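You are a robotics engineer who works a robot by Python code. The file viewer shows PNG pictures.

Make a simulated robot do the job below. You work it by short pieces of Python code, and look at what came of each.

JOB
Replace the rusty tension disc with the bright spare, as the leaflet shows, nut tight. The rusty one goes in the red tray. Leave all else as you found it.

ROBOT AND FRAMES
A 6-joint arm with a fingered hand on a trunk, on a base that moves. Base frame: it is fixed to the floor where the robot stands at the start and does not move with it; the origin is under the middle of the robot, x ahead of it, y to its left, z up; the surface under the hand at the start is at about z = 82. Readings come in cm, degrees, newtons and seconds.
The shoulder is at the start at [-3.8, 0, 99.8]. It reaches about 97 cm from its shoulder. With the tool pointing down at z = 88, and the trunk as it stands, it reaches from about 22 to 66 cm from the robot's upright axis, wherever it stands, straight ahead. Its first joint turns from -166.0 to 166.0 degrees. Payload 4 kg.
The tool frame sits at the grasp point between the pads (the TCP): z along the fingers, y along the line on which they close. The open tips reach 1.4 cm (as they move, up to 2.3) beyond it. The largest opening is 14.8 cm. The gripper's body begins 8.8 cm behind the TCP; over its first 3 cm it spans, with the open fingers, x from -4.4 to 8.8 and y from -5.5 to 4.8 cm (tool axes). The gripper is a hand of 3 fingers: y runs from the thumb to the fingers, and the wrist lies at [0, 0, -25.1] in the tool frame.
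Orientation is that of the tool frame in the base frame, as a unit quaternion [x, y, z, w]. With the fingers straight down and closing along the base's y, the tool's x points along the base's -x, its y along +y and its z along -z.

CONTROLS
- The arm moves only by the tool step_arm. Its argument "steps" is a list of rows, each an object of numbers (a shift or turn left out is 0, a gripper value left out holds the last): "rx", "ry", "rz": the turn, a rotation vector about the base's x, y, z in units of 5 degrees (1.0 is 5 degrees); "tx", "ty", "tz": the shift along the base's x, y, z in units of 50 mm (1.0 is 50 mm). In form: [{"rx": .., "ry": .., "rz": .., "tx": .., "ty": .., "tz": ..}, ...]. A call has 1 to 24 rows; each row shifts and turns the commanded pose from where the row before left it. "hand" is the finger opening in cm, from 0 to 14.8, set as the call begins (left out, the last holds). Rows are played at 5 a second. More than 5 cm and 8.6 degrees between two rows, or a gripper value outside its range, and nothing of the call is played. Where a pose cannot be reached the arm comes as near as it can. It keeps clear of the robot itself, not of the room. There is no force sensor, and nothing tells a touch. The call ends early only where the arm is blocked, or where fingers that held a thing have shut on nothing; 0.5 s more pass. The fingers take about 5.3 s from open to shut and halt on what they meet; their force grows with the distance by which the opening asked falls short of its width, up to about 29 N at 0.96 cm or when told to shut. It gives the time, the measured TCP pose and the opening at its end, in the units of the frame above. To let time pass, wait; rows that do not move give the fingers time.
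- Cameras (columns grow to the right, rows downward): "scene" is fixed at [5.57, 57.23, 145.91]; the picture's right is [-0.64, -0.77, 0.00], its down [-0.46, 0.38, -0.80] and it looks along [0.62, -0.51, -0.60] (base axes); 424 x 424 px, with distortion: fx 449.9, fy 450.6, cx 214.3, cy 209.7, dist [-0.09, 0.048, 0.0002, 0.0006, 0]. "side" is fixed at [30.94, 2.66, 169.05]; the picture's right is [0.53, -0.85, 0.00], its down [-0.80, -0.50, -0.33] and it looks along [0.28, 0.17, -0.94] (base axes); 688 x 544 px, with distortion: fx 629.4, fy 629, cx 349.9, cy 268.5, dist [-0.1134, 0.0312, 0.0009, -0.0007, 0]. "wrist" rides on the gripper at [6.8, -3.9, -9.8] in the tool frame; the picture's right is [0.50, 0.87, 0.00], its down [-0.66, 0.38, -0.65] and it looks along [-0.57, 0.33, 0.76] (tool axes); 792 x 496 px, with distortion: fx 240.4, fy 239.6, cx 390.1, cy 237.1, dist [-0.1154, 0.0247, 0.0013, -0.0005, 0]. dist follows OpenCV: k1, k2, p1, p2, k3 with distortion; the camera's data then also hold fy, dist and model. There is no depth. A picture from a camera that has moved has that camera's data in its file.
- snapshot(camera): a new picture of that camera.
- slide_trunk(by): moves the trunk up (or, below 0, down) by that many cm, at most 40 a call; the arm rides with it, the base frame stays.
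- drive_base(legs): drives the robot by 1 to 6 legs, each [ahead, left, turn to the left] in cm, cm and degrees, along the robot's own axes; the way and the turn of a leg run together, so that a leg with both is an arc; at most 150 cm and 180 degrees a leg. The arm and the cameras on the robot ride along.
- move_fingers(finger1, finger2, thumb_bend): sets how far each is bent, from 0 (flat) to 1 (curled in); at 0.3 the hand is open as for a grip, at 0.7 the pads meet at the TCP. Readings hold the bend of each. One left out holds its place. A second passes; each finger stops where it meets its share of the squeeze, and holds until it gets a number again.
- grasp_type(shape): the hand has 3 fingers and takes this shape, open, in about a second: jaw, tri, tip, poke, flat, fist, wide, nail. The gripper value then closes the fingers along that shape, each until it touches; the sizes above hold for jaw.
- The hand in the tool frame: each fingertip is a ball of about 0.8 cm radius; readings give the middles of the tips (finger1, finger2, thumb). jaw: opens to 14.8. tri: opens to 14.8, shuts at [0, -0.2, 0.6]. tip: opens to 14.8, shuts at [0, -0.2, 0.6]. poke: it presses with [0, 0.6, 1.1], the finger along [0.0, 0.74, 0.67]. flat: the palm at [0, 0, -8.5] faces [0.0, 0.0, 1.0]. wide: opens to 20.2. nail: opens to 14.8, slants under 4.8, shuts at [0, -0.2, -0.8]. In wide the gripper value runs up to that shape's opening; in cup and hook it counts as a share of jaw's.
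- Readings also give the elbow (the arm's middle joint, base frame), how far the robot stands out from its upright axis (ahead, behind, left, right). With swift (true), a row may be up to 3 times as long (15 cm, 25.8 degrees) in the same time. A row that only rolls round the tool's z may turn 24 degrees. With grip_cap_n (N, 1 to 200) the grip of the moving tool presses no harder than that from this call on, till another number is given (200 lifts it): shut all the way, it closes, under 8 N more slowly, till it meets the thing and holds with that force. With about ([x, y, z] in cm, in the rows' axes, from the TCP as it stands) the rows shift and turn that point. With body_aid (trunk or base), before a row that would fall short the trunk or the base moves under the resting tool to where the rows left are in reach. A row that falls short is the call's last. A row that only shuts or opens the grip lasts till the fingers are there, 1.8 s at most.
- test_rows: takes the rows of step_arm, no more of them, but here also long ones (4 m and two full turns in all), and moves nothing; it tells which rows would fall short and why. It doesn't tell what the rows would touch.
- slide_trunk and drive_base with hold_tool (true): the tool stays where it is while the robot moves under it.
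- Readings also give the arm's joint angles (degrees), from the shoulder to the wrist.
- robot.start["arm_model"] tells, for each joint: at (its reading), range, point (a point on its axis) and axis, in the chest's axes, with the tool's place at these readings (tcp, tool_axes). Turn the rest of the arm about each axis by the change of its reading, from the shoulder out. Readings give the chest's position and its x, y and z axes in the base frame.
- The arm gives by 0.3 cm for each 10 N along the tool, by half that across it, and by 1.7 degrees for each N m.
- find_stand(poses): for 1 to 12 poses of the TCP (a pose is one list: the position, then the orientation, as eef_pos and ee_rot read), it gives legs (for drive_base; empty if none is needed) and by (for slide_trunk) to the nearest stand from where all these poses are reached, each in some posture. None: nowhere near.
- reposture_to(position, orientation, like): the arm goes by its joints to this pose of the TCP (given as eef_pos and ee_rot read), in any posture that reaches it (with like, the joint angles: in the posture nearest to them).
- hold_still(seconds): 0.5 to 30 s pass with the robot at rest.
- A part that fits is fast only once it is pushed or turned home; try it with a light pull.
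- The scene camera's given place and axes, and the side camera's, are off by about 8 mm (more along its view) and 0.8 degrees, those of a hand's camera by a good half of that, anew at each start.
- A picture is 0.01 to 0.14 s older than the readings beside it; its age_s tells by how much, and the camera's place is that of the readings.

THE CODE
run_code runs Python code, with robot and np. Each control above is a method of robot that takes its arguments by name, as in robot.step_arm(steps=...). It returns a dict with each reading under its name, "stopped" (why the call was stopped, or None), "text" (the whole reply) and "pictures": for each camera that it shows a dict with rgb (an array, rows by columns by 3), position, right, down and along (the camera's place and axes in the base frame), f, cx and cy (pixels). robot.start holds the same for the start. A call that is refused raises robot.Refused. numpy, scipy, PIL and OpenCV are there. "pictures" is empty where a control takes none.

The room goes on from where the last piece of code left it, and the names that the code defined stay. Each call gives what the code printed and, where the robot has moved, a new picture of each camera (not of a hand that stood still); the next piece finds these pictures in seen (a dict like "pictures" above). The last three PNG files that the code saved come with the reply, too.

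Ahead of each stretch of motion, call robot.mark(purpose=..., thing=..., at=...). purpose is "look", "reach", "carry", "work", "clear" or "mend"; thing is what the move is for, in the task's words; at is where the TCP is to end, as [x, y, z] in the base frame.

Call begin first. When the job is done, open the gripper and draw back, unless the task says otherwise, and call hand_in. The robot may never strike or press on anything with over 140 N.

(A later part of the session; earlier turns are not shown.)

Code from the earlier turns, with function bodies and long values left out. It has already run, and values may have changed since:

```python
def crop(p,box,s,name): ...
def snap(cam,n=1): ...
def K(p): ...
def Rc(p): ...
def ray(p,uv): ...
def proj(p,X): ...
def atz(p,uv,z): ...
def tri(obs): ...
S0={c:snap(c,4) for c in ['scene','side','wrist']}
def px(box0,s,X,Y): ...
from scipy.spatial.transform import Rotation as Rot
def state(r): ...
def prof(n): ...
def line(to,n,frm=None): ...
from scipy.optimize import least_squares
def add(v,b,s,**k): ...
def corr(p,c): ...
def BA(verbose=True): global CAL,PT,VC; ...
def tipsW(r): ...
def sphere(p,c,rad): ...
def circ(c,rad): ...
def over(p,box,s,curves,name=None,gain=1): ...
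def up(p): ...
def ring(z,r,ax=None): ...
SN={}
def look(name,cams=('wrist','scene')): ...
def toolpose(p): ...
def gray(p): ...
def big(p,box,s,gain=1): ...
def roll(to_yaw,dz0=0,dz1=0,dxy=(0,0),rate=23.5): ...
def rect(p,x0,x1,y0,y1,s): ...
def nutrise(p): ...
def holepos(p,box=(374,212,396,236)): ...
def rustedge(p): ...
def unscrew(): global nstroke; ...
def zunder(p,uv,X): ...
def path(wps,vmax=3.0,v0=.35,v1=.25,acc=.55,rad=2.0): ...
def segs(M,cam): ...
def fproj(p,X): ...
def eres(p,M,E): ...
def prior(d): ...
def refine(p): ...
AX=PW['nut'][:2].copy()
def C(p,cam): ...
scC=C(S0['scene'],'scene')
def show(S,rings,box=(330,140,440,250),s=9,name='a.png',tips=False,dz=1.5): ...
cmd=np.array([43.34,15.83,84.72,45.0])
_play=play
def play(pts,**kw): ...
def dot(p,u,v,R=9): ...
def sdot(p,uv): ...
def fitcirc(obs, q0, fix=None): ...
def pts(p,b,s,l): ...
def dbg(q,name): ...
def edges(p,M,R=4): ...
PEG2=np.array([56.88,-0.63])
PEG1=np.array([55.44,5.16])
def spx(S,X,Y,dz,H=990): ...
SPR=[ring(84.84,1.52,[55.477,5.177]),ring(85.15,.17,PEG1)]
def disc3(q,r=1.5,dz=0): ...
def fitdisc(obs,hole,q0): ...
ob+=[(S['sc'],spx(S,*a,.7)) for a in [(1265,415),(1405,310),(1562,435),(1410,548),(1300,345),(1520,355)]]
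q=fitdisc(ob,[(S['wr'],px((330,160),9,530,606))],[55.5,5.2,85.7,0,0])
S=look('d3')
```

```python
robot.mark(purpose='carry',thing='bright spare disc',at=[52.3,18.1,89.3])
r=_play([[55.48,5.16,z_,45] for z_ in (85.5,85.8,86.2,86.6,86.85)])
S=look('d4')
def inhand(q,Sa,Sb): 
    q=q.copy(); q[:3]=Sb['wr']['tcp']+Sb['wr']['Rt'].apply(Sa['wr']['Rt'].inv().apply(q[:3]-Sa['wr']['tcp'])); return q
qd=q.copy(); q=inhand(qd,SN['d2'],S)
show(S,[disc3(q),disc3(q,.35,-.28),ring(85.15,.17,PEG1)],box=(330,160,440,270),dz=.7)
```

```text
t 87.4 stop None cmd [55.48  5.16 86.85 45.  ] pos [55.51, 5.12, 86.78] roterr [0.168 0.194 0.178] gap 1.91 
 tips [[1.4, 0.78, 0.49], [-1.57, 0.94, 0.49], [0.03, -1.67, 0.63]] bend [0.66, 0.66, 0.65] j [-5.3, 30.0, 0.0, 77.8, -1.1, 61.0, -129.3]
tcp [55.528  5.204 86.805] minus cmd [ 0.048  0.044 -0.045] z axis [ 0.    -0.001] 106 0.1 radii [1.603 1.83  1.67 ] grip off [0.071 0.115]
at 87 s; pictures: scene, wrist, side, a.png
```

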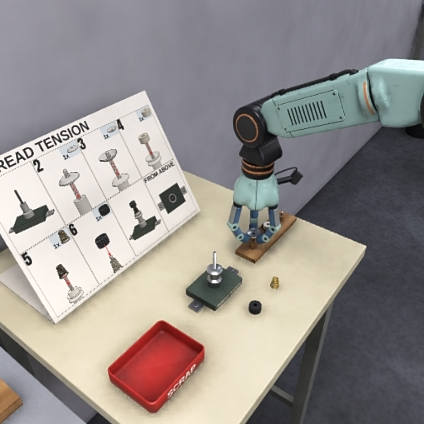

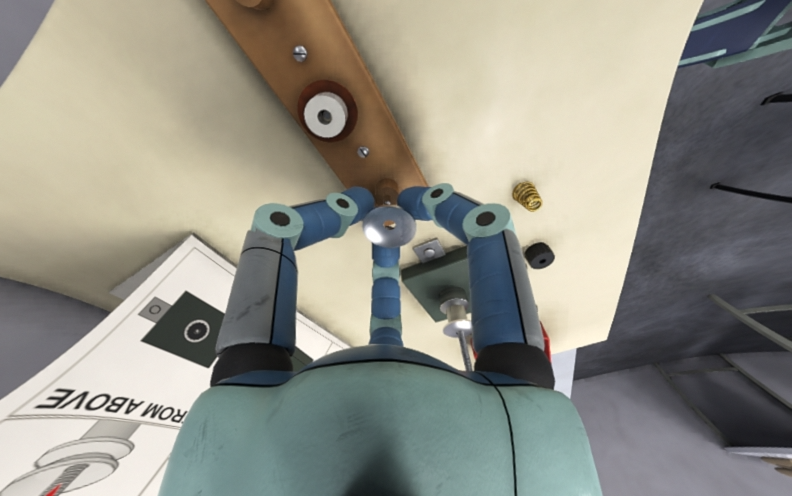

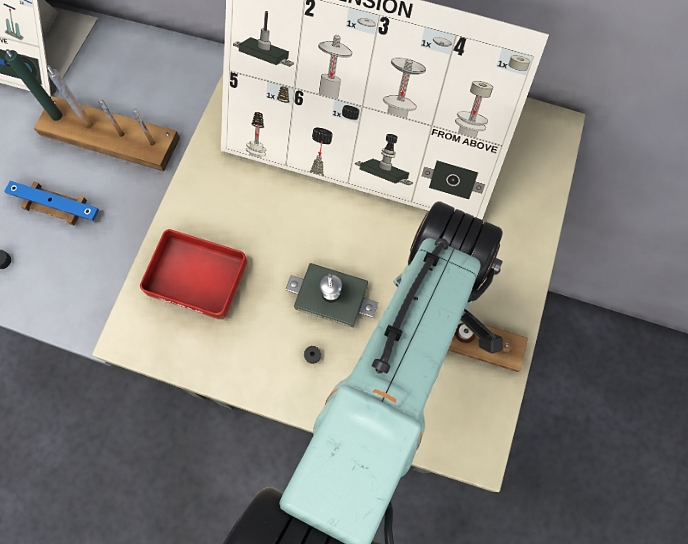

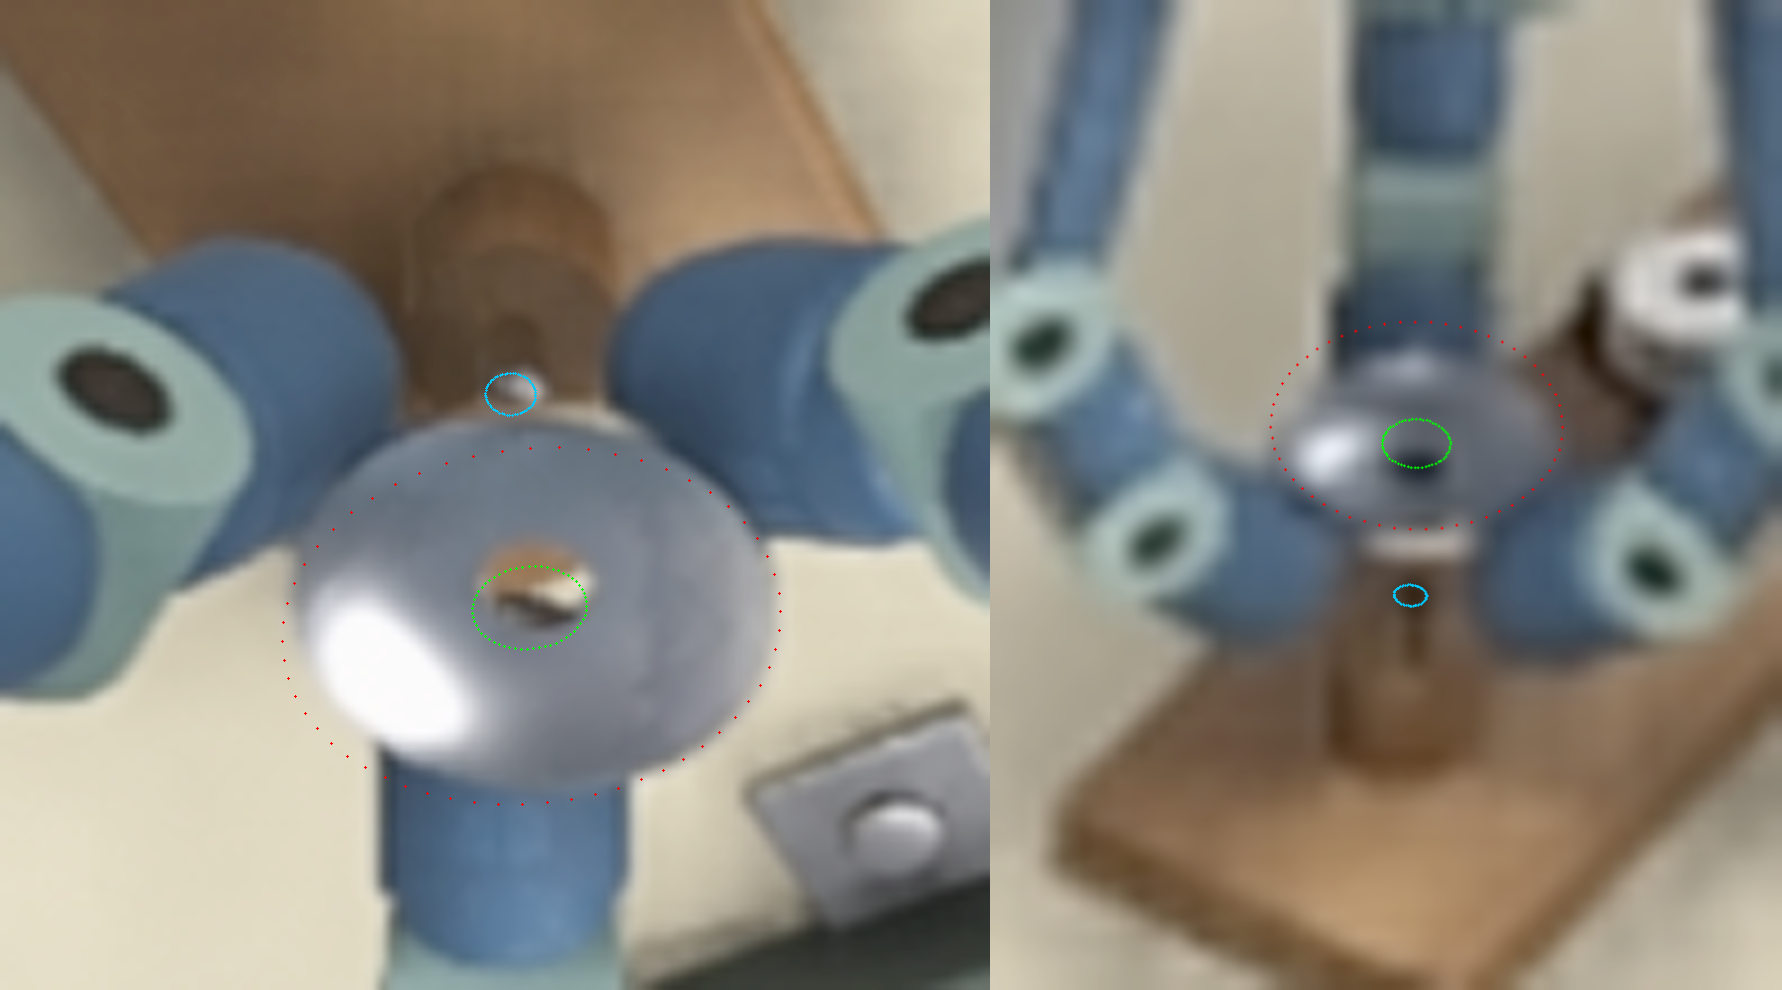

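```python
pp=path([[55.48,5.16,94.0,45],[52.42,18.18,96.0,45],[52.42,18.18,93.4,45]],vmax=1.8,v0=.2,v1=.25,acc=.3,rad=3.5)
print(len(pp)); 
r=play(pp)
S=look('d5')
POST=[ring(91.47,.2),ring(87.18,1.51)]
show(S,POST,box=(330,140,440,250),dz=1.5)
```

```text
18
t 91.5 stop None cmd [52.42 18.18 93.4  45.  ] pos [52.48, 18.21, 93.37] roterr [0.124 0.3   0.178] gap 1.96 
 tips [[1.41, 0.9, 0.53], [-1.57, 0.94, 0.49], [0.03, -1.67, 0.63]] bend [0.65, 0.65, 0.65] j [-19.5, 26.2, 0.0, 74.3, -3.9, 69.1, -114.5]
tcp [52.347 18.052 93.29 ] minus cmd [-0.073 -0.128 -0.11 ] z axis [-0.005  0.003] 102 0.14 radii [1.673 1.83  1.67 ] grip off [0.026 0.102]
at 91 s; pictures: scene, wrist, side, a.png
```

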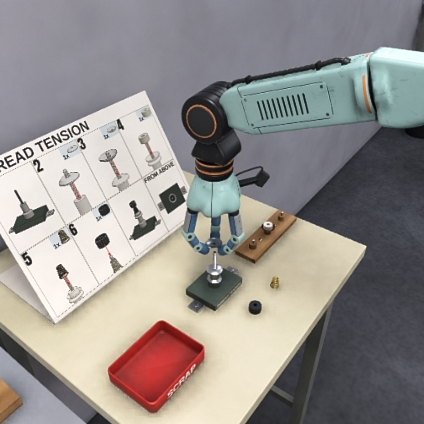

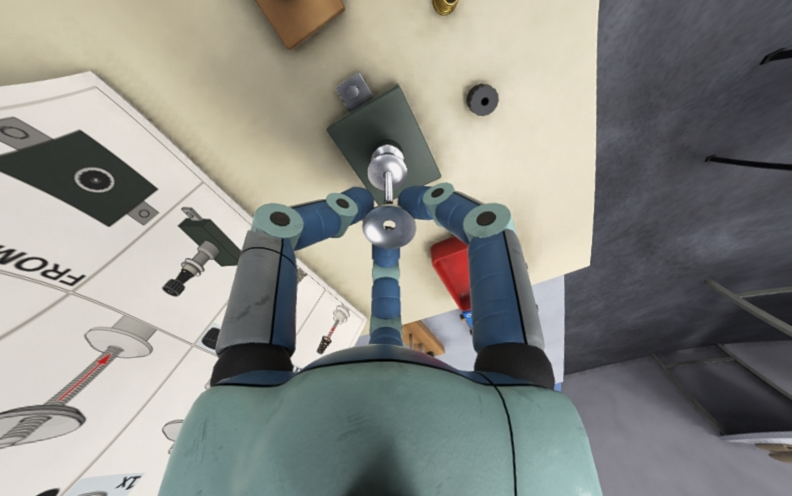

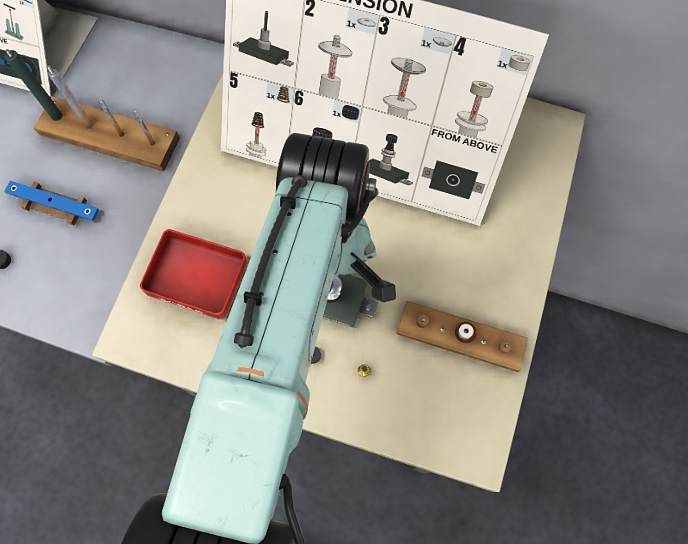

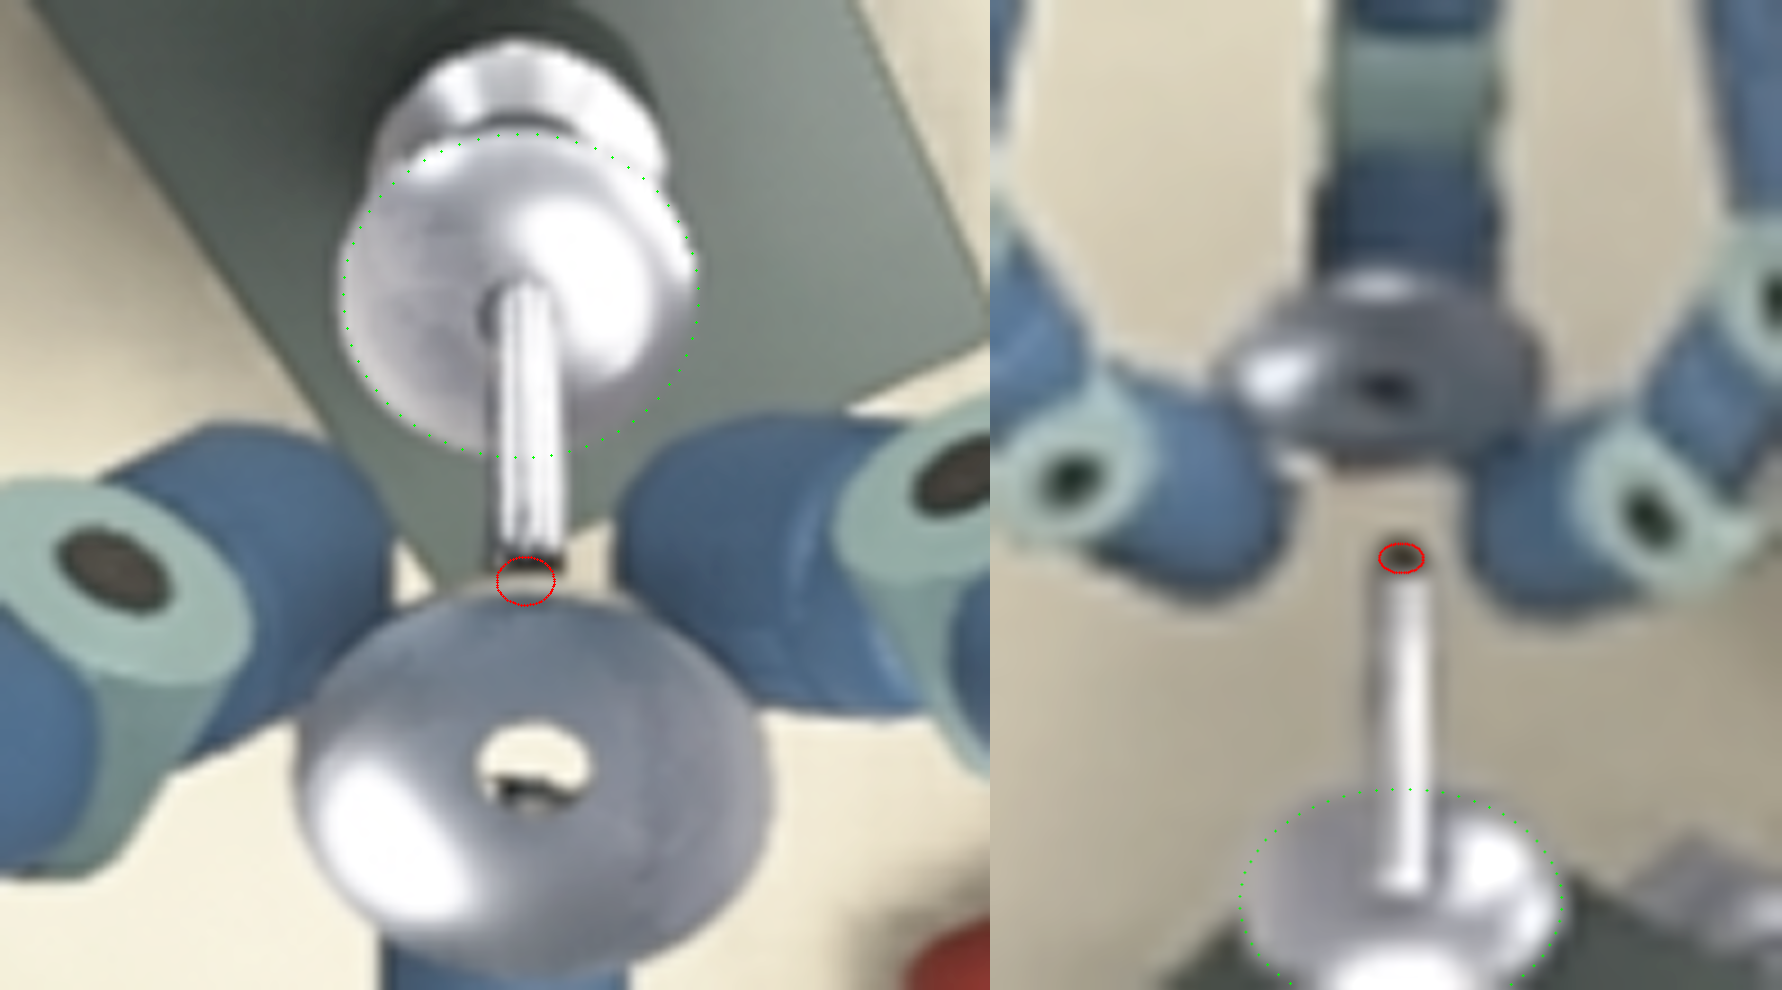

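```python
uw=px((330,140),9,534,768); us=spx(S,1386,388,1.5)
X,e=tri([(S['wr'],uw),(S['sc'],us)]); print('hole',X,e,X-S['wr']['tcp'],AX)
ob=pts(S['wr'],(330,140),9,[(297,770),(330,675),(420,612),(530,592),(650,618),(745,695),(772,790),(735,895),(640,960),(520,977),(400,948),(320,870)])
ob+=[(S['sc'],spx(S,*a,1.5)) for a in [(1222,372),(1380,268),(1545,372),(1385,465)]]
q=fitdisc(ob,[(S['wr'],uw),(S['sc'],us)],[52.2,18.2,93.9,0,0]); print(q,q[:3]-S['wr']['tcp'])
print('post in wrist',atz(S['wr'],px((330,140),9,531,581),91.47))
# post axis in the scene picture from the collar and nut edges
g=gray(S0['scene']); print(g[251,206:223].round(0),proj(scC,[[*AX,91.5]]))
```

```text
hole [52.217 18.3   93.507] [0.053075376307542, 0.053075376307542436] [-0.129  0.248  0.218] [52.193 18.201]
[52.195 18.291 93.766  2.213  1.959] [-0.152  0.24   0.476]
post in wrist [52.154 18.213 91.47 ]
[221. 199.  94.  43.  48.  49.  48.  49.  49.  48.  51.  50.  49.  44.
  60. 195. 218.] [[214.287 251.575]]
at 91 s; pictures: none, as the robot has not moved
```

```python
r=play([[52.38,18.08,z_,45] for z_ in (93.1,92.6,92.1,91.75,91.58)])
S=look('d6')
Hh=S['wr']['tcp']+X-SN['d5']['wr']['tcp']
show(S,POST+[ring(Hh[2],.37)],box=(340,170,430,260),s=11,dz=0)
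print(Hh)
```

```text
t 93.0 stop None cmd [52.38 18.08 91.58 45.  ] pos [52.41, 18.14, 91.58] roterr [0.124 0.3   0.178] gap 1.9 
 tips [[1.37, 0.94, 0.52], [-1.57, 0.94, 0.49], [0.03, -1.67, 0.63]] bend [0.66, 0.65, 0.65] j [-19.2, 27.1, 0.0, 75.8, -4.0, 66.6, -114.6]
tcp [52.47  17.895 91.569] minus cmd [ 0.09  -0.185 -0.011] z axis [-0.005  0.003] 92 0.15 radii [1.661 1.83  1.67 ] grip off [0.033 0.104]
[52.341 18.143 91.787]
at 93 s; pictures: scene, wrist, side, a.png
```

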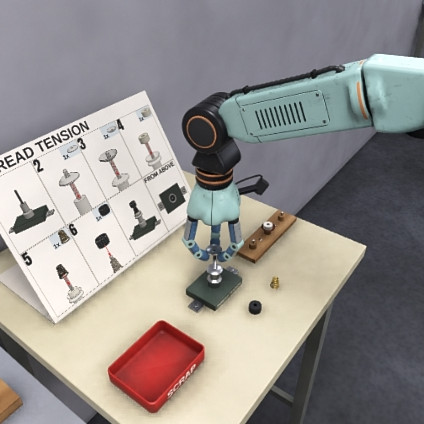

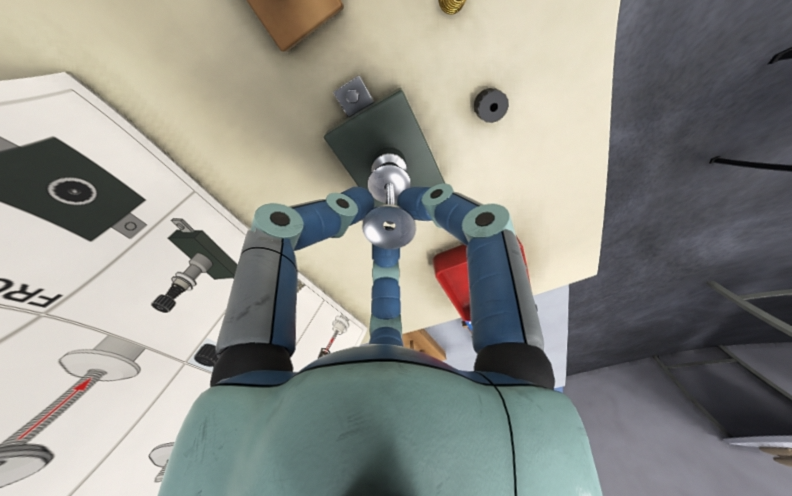

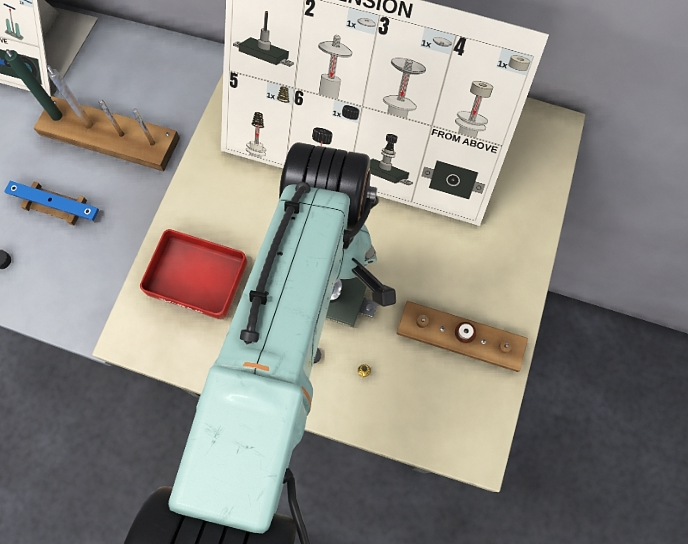

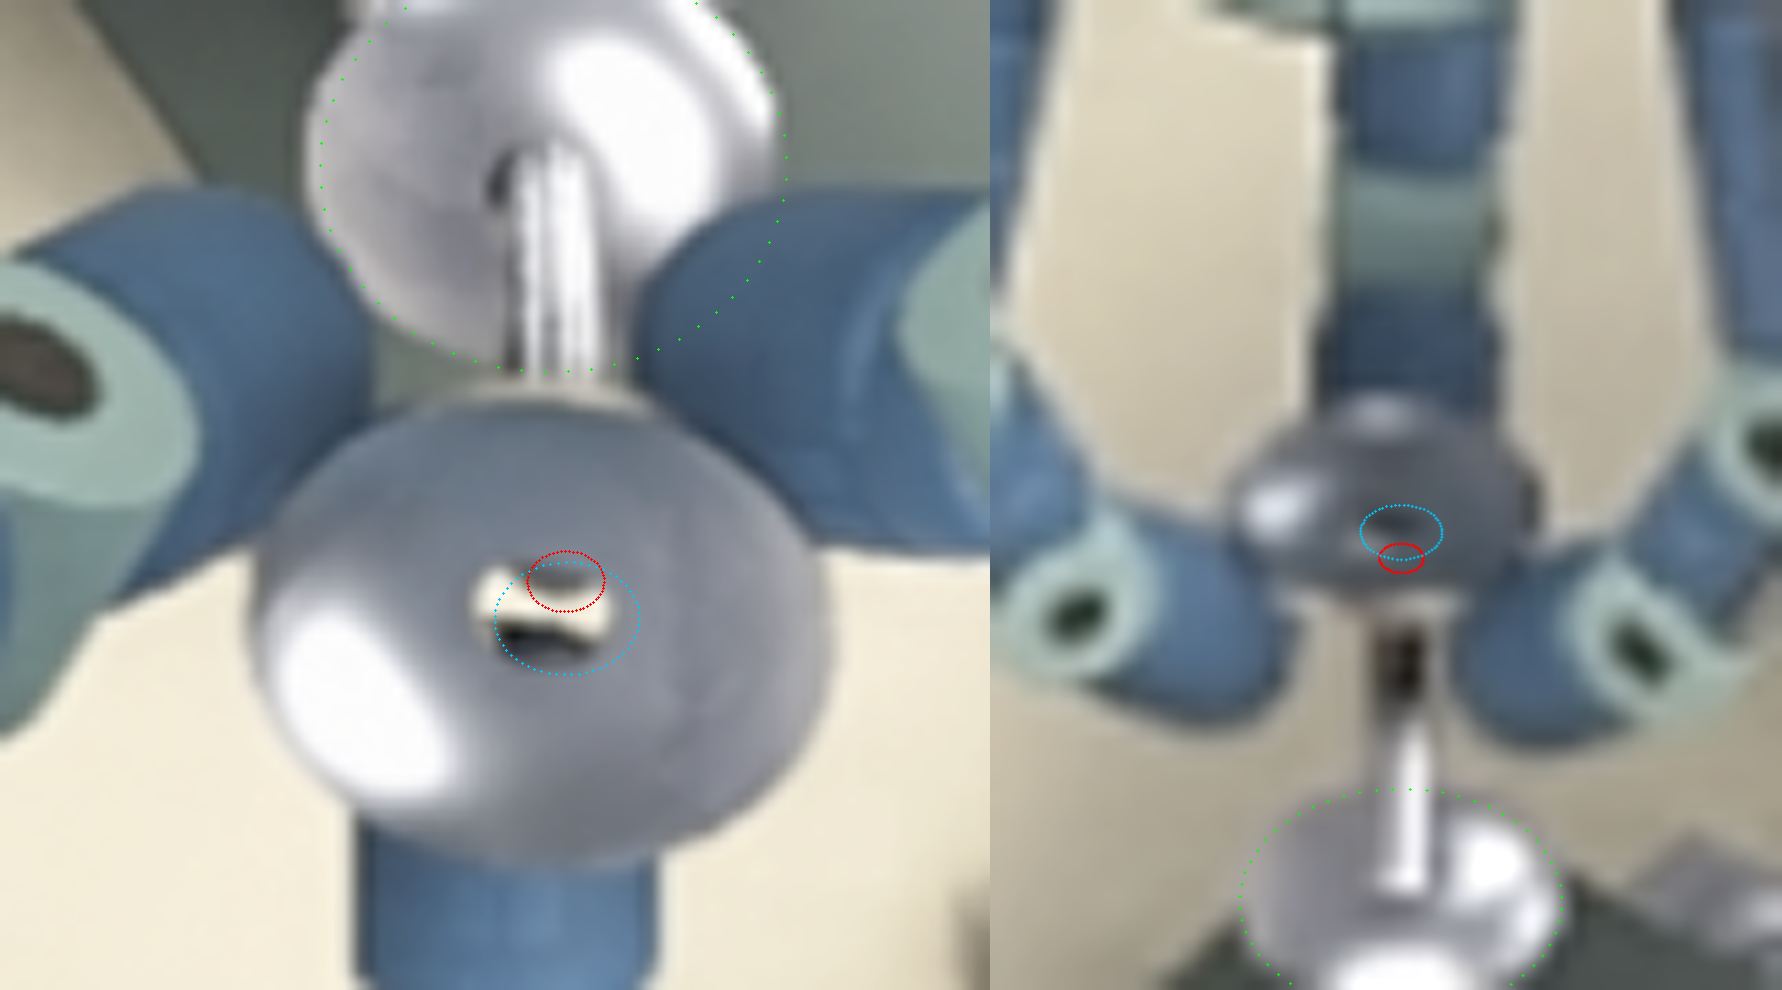

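```python
r=play([[52.26,18.04,91.53,45],[52.26,18.04,91.42,45]])
S=look('d7')
Hh=S['wr']['tcp']+X-SN['d5']['wr']['tcp']
show(S,POST+[ring(Hh[2],.37)],box=(340,170,430,260),s=11,dz=0)
print(Hh)
```

```text
t 93.7 stop None cmd [52.26 18.04 91.42 45.  ] pos [52.23, 18.08, 91.53] roterr [0.168 0.194 0.178] gap 1.92 
 tips [[1.48, 0.86, 0.57], [-1.57, 0.94, 0.49], [0.03, -1.67, 0.63]] bend [0.65, 0.65, 0.65] j [-19.3, 26.7, 0.0, 76.4, -4.0, 66.3, -114.5]
tcp [52.158 17.926 91.513] minus cmd [-0.102 -0.114  0.093] z axis [-0.002  0.003] 89 0.12 radii [1.712 1.83  1.67 ] grip off [0.001 0.096]
[52.029 18.174 91.731]
at 94 s; pictures: scene, wrist, side, a.png
```

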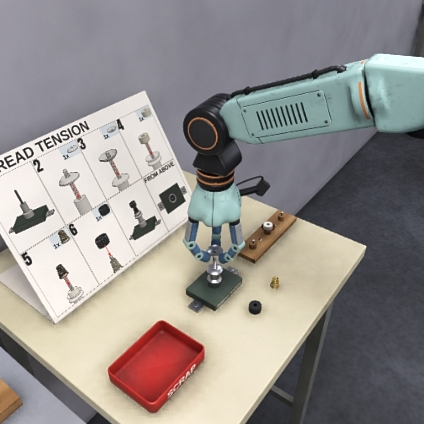

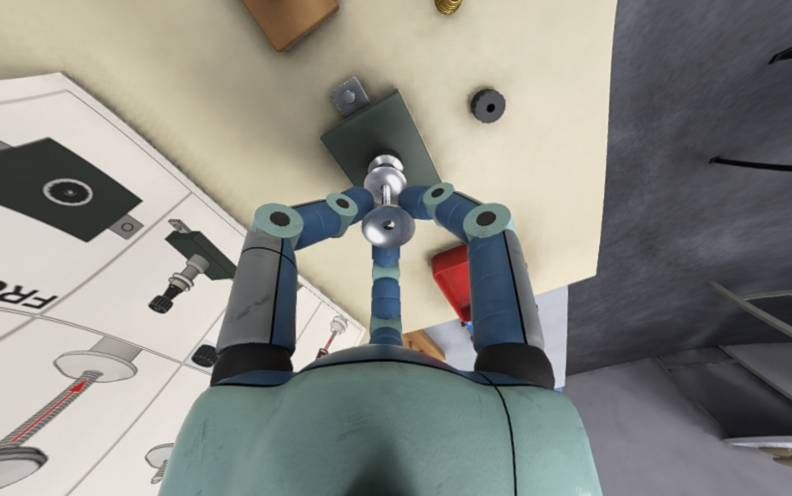

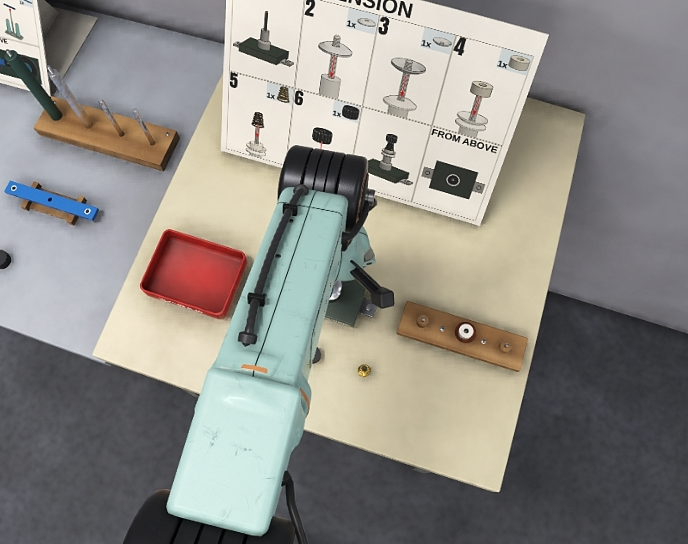

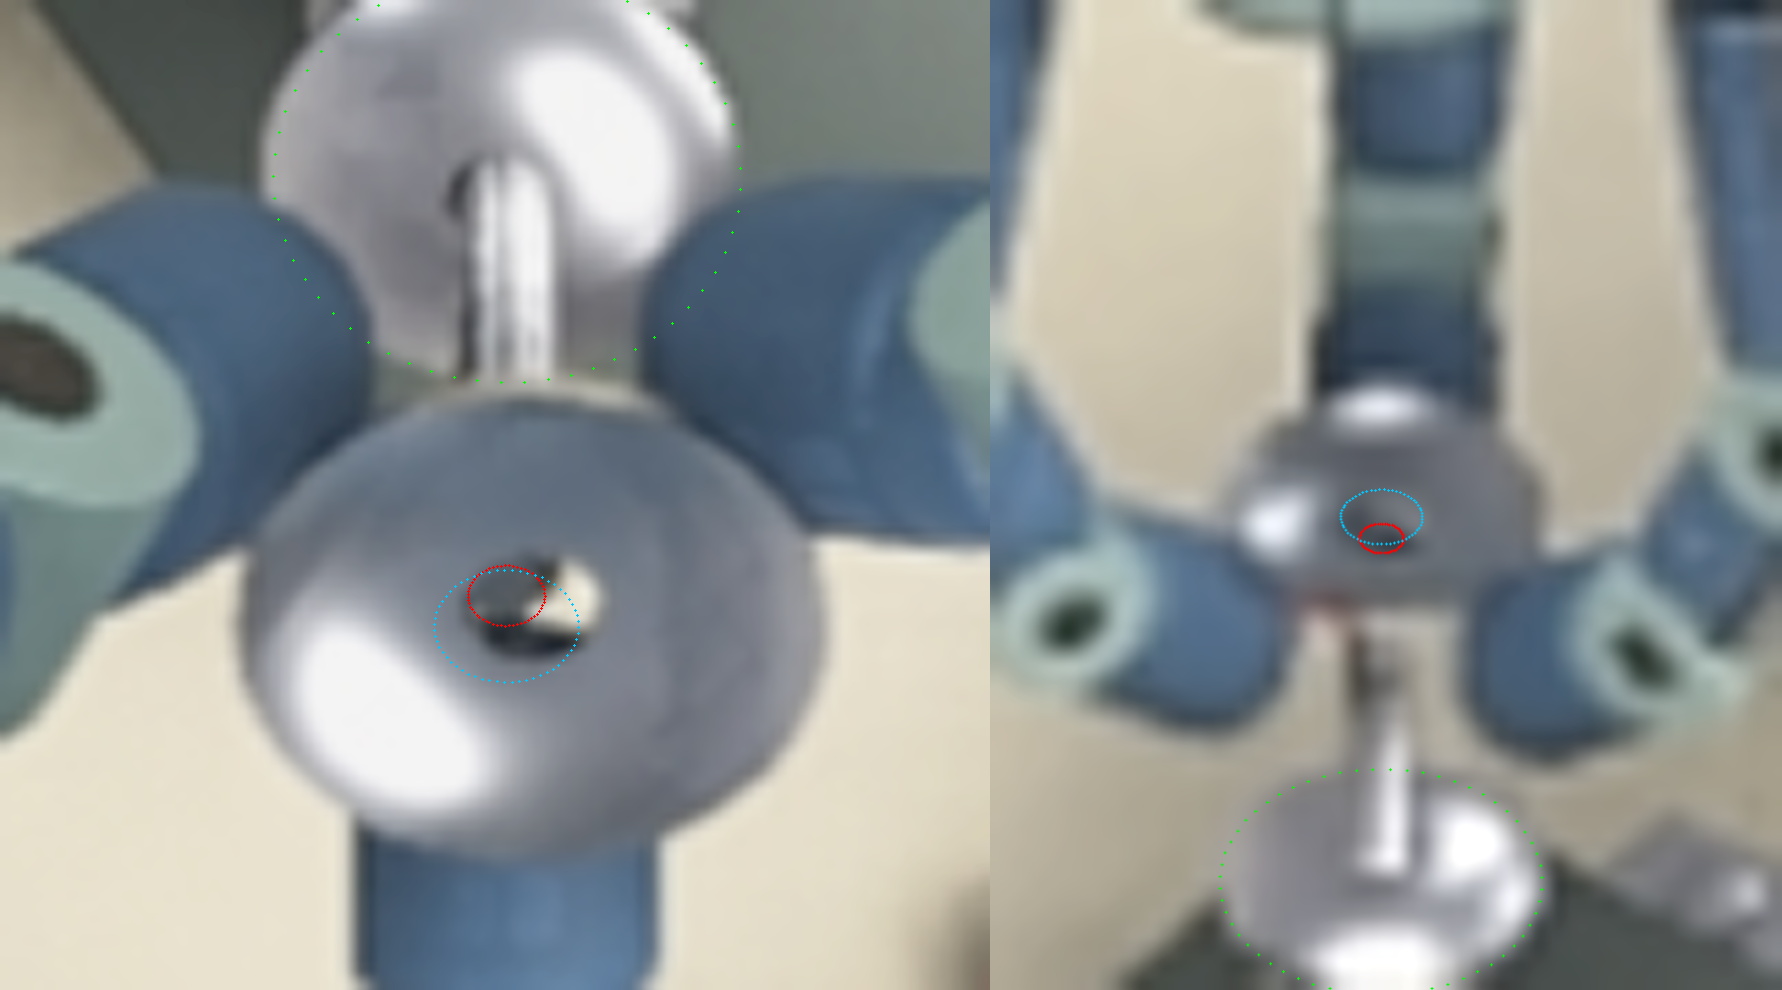

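```python
r=play([[52.35,18.06,91.42,45]])
S=look('d8')
Hh=S['wr']['tcp']+X-SN['d5']['wr']['tcp']
show(S,POST+[ring(Hh[2],.37)],box=(340,170,430,260),s=11,dz=0)
print(Hh)
```

```text
t 94.3 stop None cmd [52.35 18.06 91.42 45.  ] pos [52.44, 18.25, 91.37] roterr [0.124 0.3   0.178] gap 1.89 
 tips [[1.44, 0.87, 0.51], [-1.57, 0.94, 0.49], [0.03, -1.67, 0.63]] bend [0.66, 0.65, 0.65] j [-19.3, 27.1, 0.0, 76.0, -4.0, 66.4, -114.5]
tcp [52.329 17.983 91.384] minus cmd [-0.021 -0.077 -0.036] z axis [-0.004  0.003] 92 0.11 radii [1.682 1.83  1.67 ] grip off [0.02  0.101]
[52.2   18.231 91.602]
at 94 s; pictures: scene, wrist, side, a.png
```

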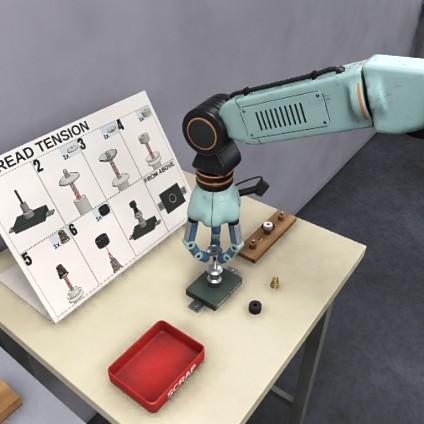

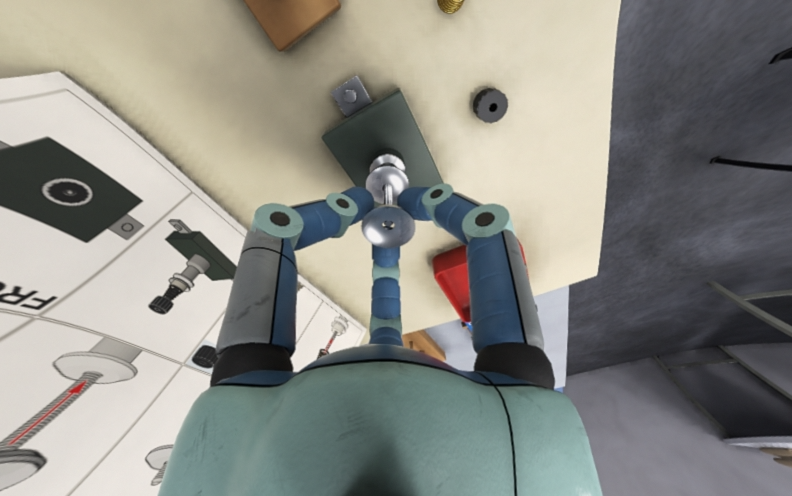

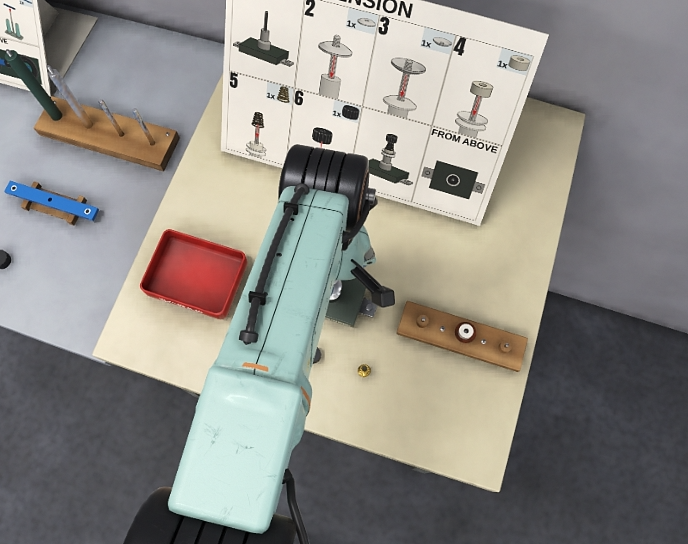

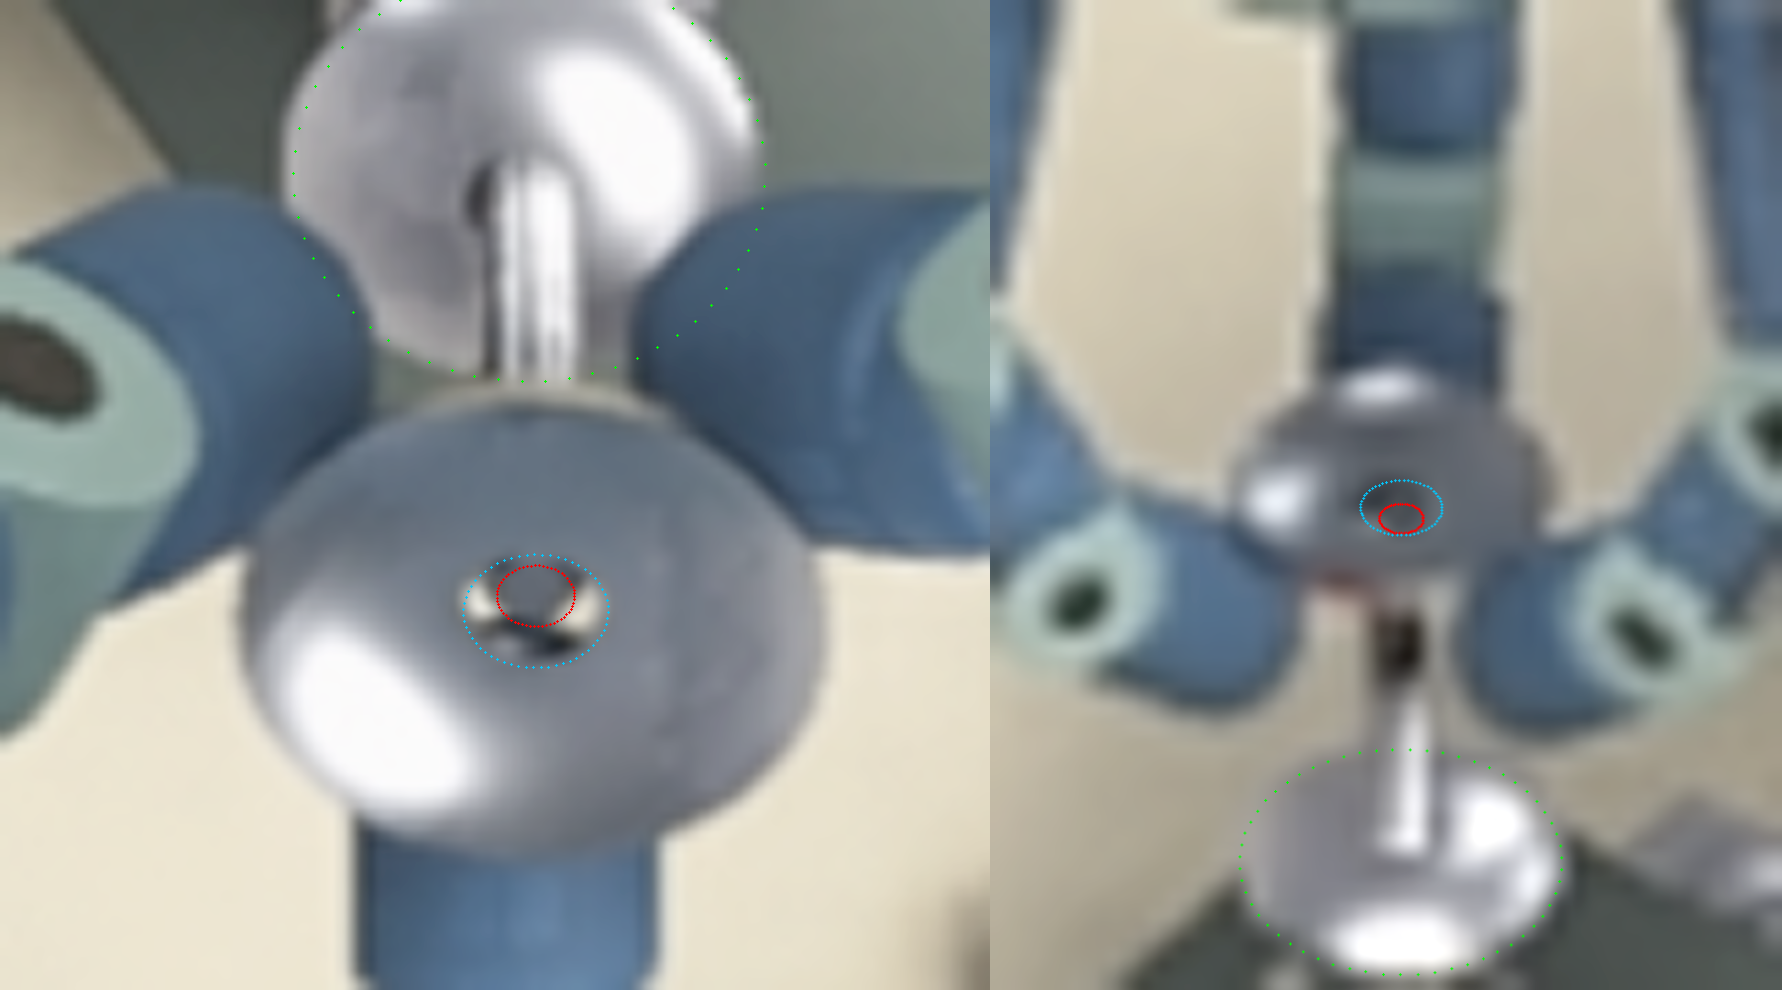

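```python
r=play([[52.35,18.05,z_,45] for z_ in (91.3,91.15,91.0)])
S=look('d9')
Hh=S['wr']['tcp']+X-SN['d5']['wr']['tcp']
show(S,POST+[ring(Hh[2],.37)],box=(340,170,430,260),s=11,dz=0)
print(Hh)
```

```text
t 95.2 stop None cmd [52.35 18.05 91.   45.  ] pos [52.26, 18.05, 91.09] roterr [0.124 0.3   0.178] gap 1.89 
 tips [[1.44, 0.87, 0.51], [-1.57, 0.94, 0.49], [0.03, -1.67, 0.63]] bend [0.66, 0.65, 0.65] j [-19.3, 27.2, 0.0, 76.4, -4.0, 65.9, -114.5]
tcp [52.331 17.987 91.083] minus cmd [-0.019 -0.063  0.083] z axis [-0.004  0.003] 89 0.1 radii [1.682 1.83  1.67 ] grip off [0.02  0.101]
[52.202 18.235 91.301]
at 95 s; pictures: scene, wrist, side, a.png
```

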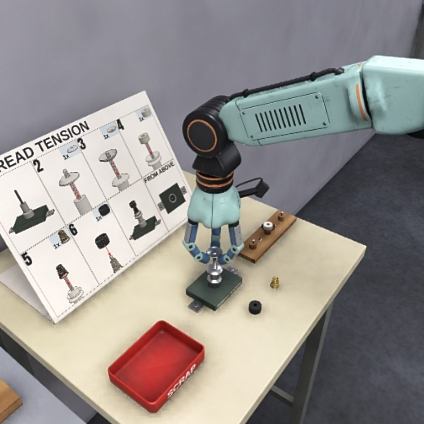

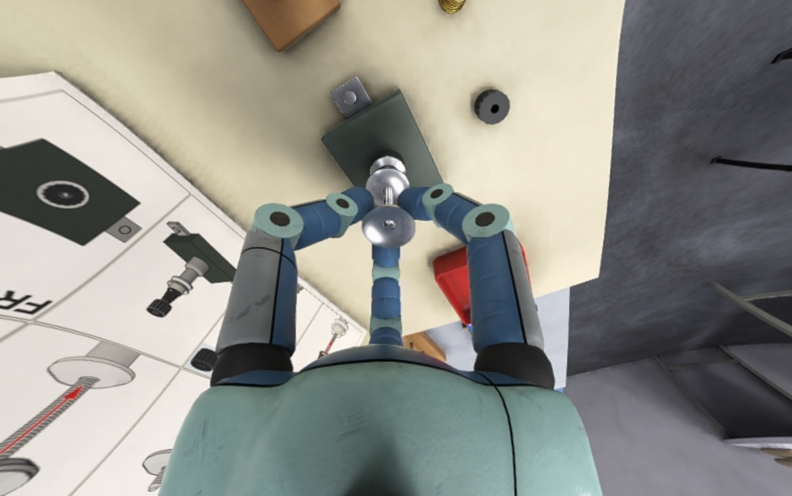

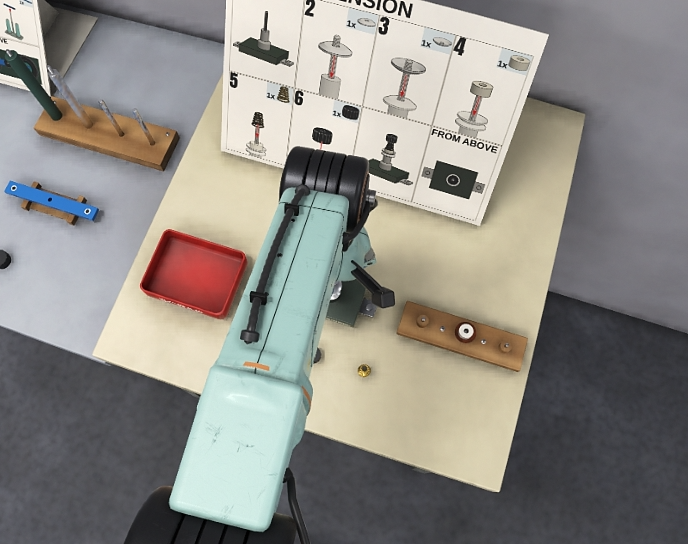

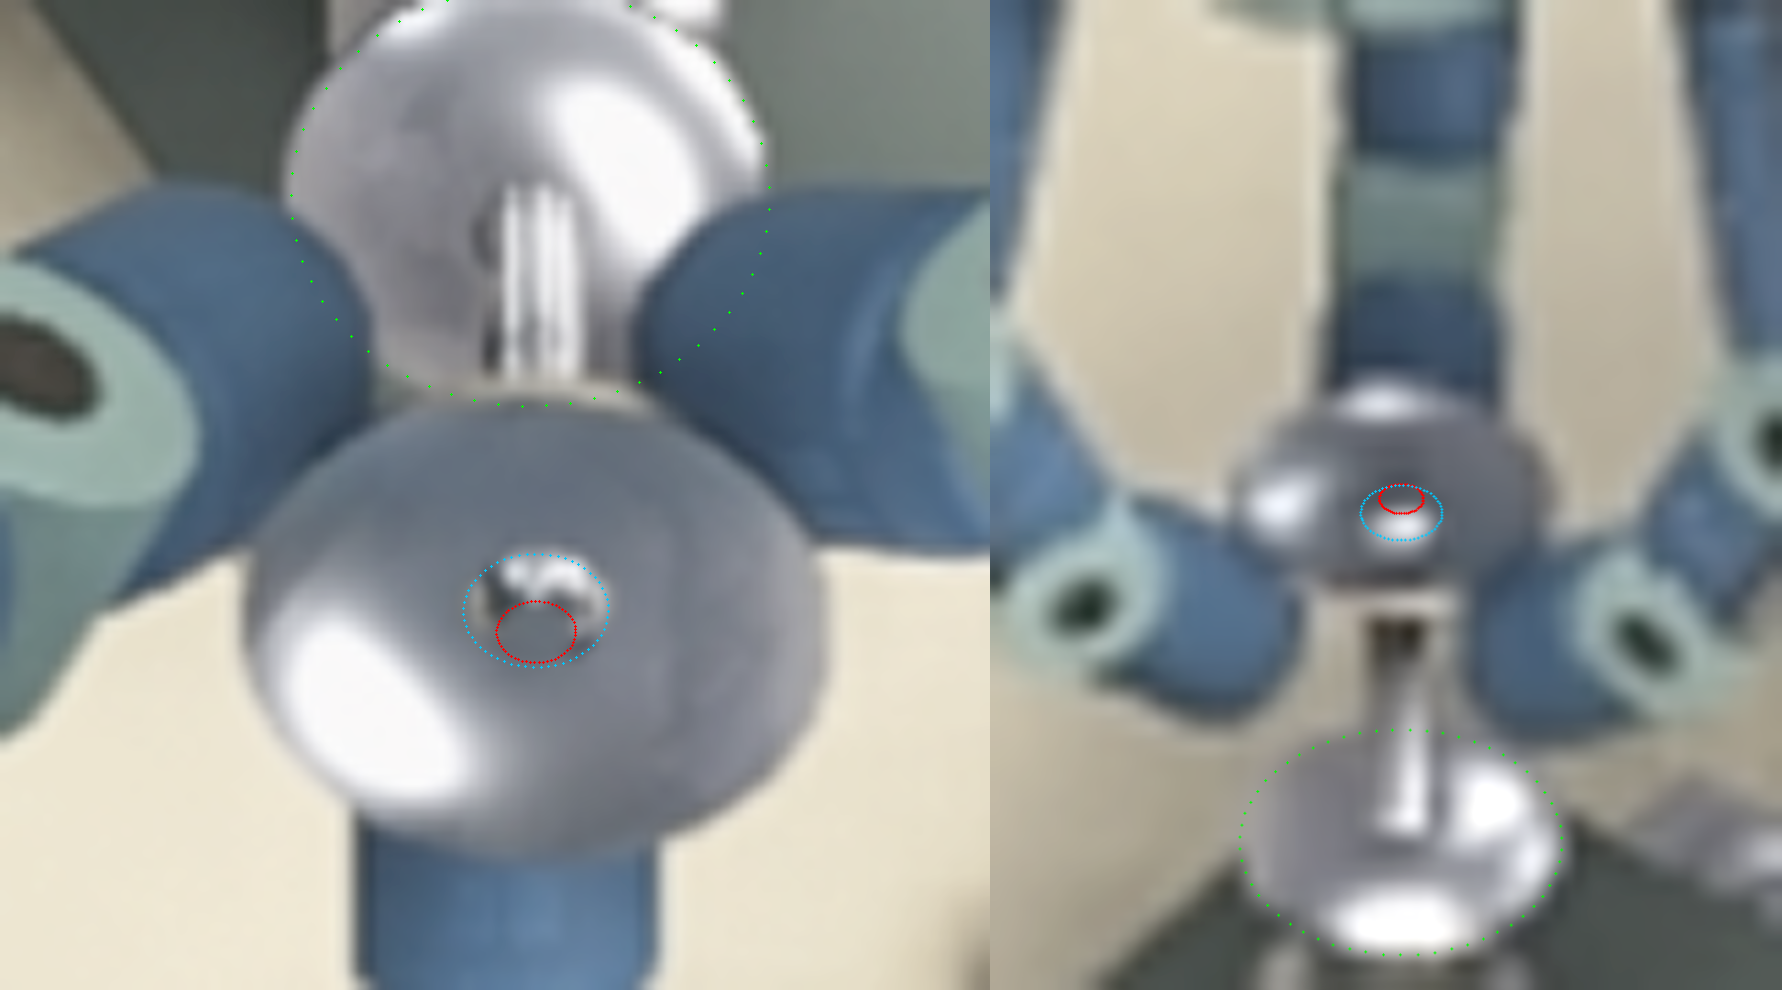

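```python
r=play([[52.35,18.05,90.7,45],[52.34,18.07,90.2,45],[52.32,18.1,89.7,45],[52.3,18.13,89.3,45],[52.3,18.14,89.1,45]])
S=look('d10')
show(S,POST,box=(335,170,435,270),s=10,dz=0,name='b.png')
robot.mark(purpose='clear',thing='bright spare disc',at=[52.25,18.2,88.7])
r=play([[52.28,18.17,89.05,45],[52.26,18.2,88.95,45],[52.25,18.22,88.8,45],[52.25,18.22,88.7,45]],hand=4.1)
S=look('d11')
show(S,POST+[ring(87.9,1.51)],box=(335,170,435,270),s=10,dz=0)
```

```text
t 96.7 stop None cmd [52.3  18.14 89.1  45.  ] pos [52.25, 18.36, 89.19] roterr [0.124 0.3   0.178] gap 1.89 
 tips [[1.39, 0.82, 0.54], [-1.57, 0.94, 0.49], [0.03, -1.67, 0.63]] bend [0.66, 0.65, 0.65] j [-19.3, 28.1, 0.0, 78.0, -4.1, 63.5, -114.3]
tcp [52.162 18.023 89.269] minus cmd [-0.138 -0.117  0.169] z axis [-0.002  0.003] 79 0.11 radii [1.614 1.83  1.67 ] grip off [0.064 0.112]
t 98.4 stop None cmd [52.25 18.22 88.7  45.  ] pos [52.27, 18.04, 88.65] roterr [0.168 0.194 0.178] gap 4.2 
 tips [[2.44, 1.41, 0.64], [-2.46, 1.44, 0.65], [-0.04, -2.81, 0.57]] bend [0.59, 0.59, 0.59] j [-19.2, 28.3, 0.0, 78.3, -4.1, 62.8, -114.4]
tcp [52.115 18.115 88.828] minus cmd [-0.135 -0.105  0.128] z axis [-0.     0.001] 72 0.1 radii [2.818 2.85  2.81 ] grip off [0.002 0.025]
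at 98 s; pictures: scene, wrist, side, b.png, a.png
```

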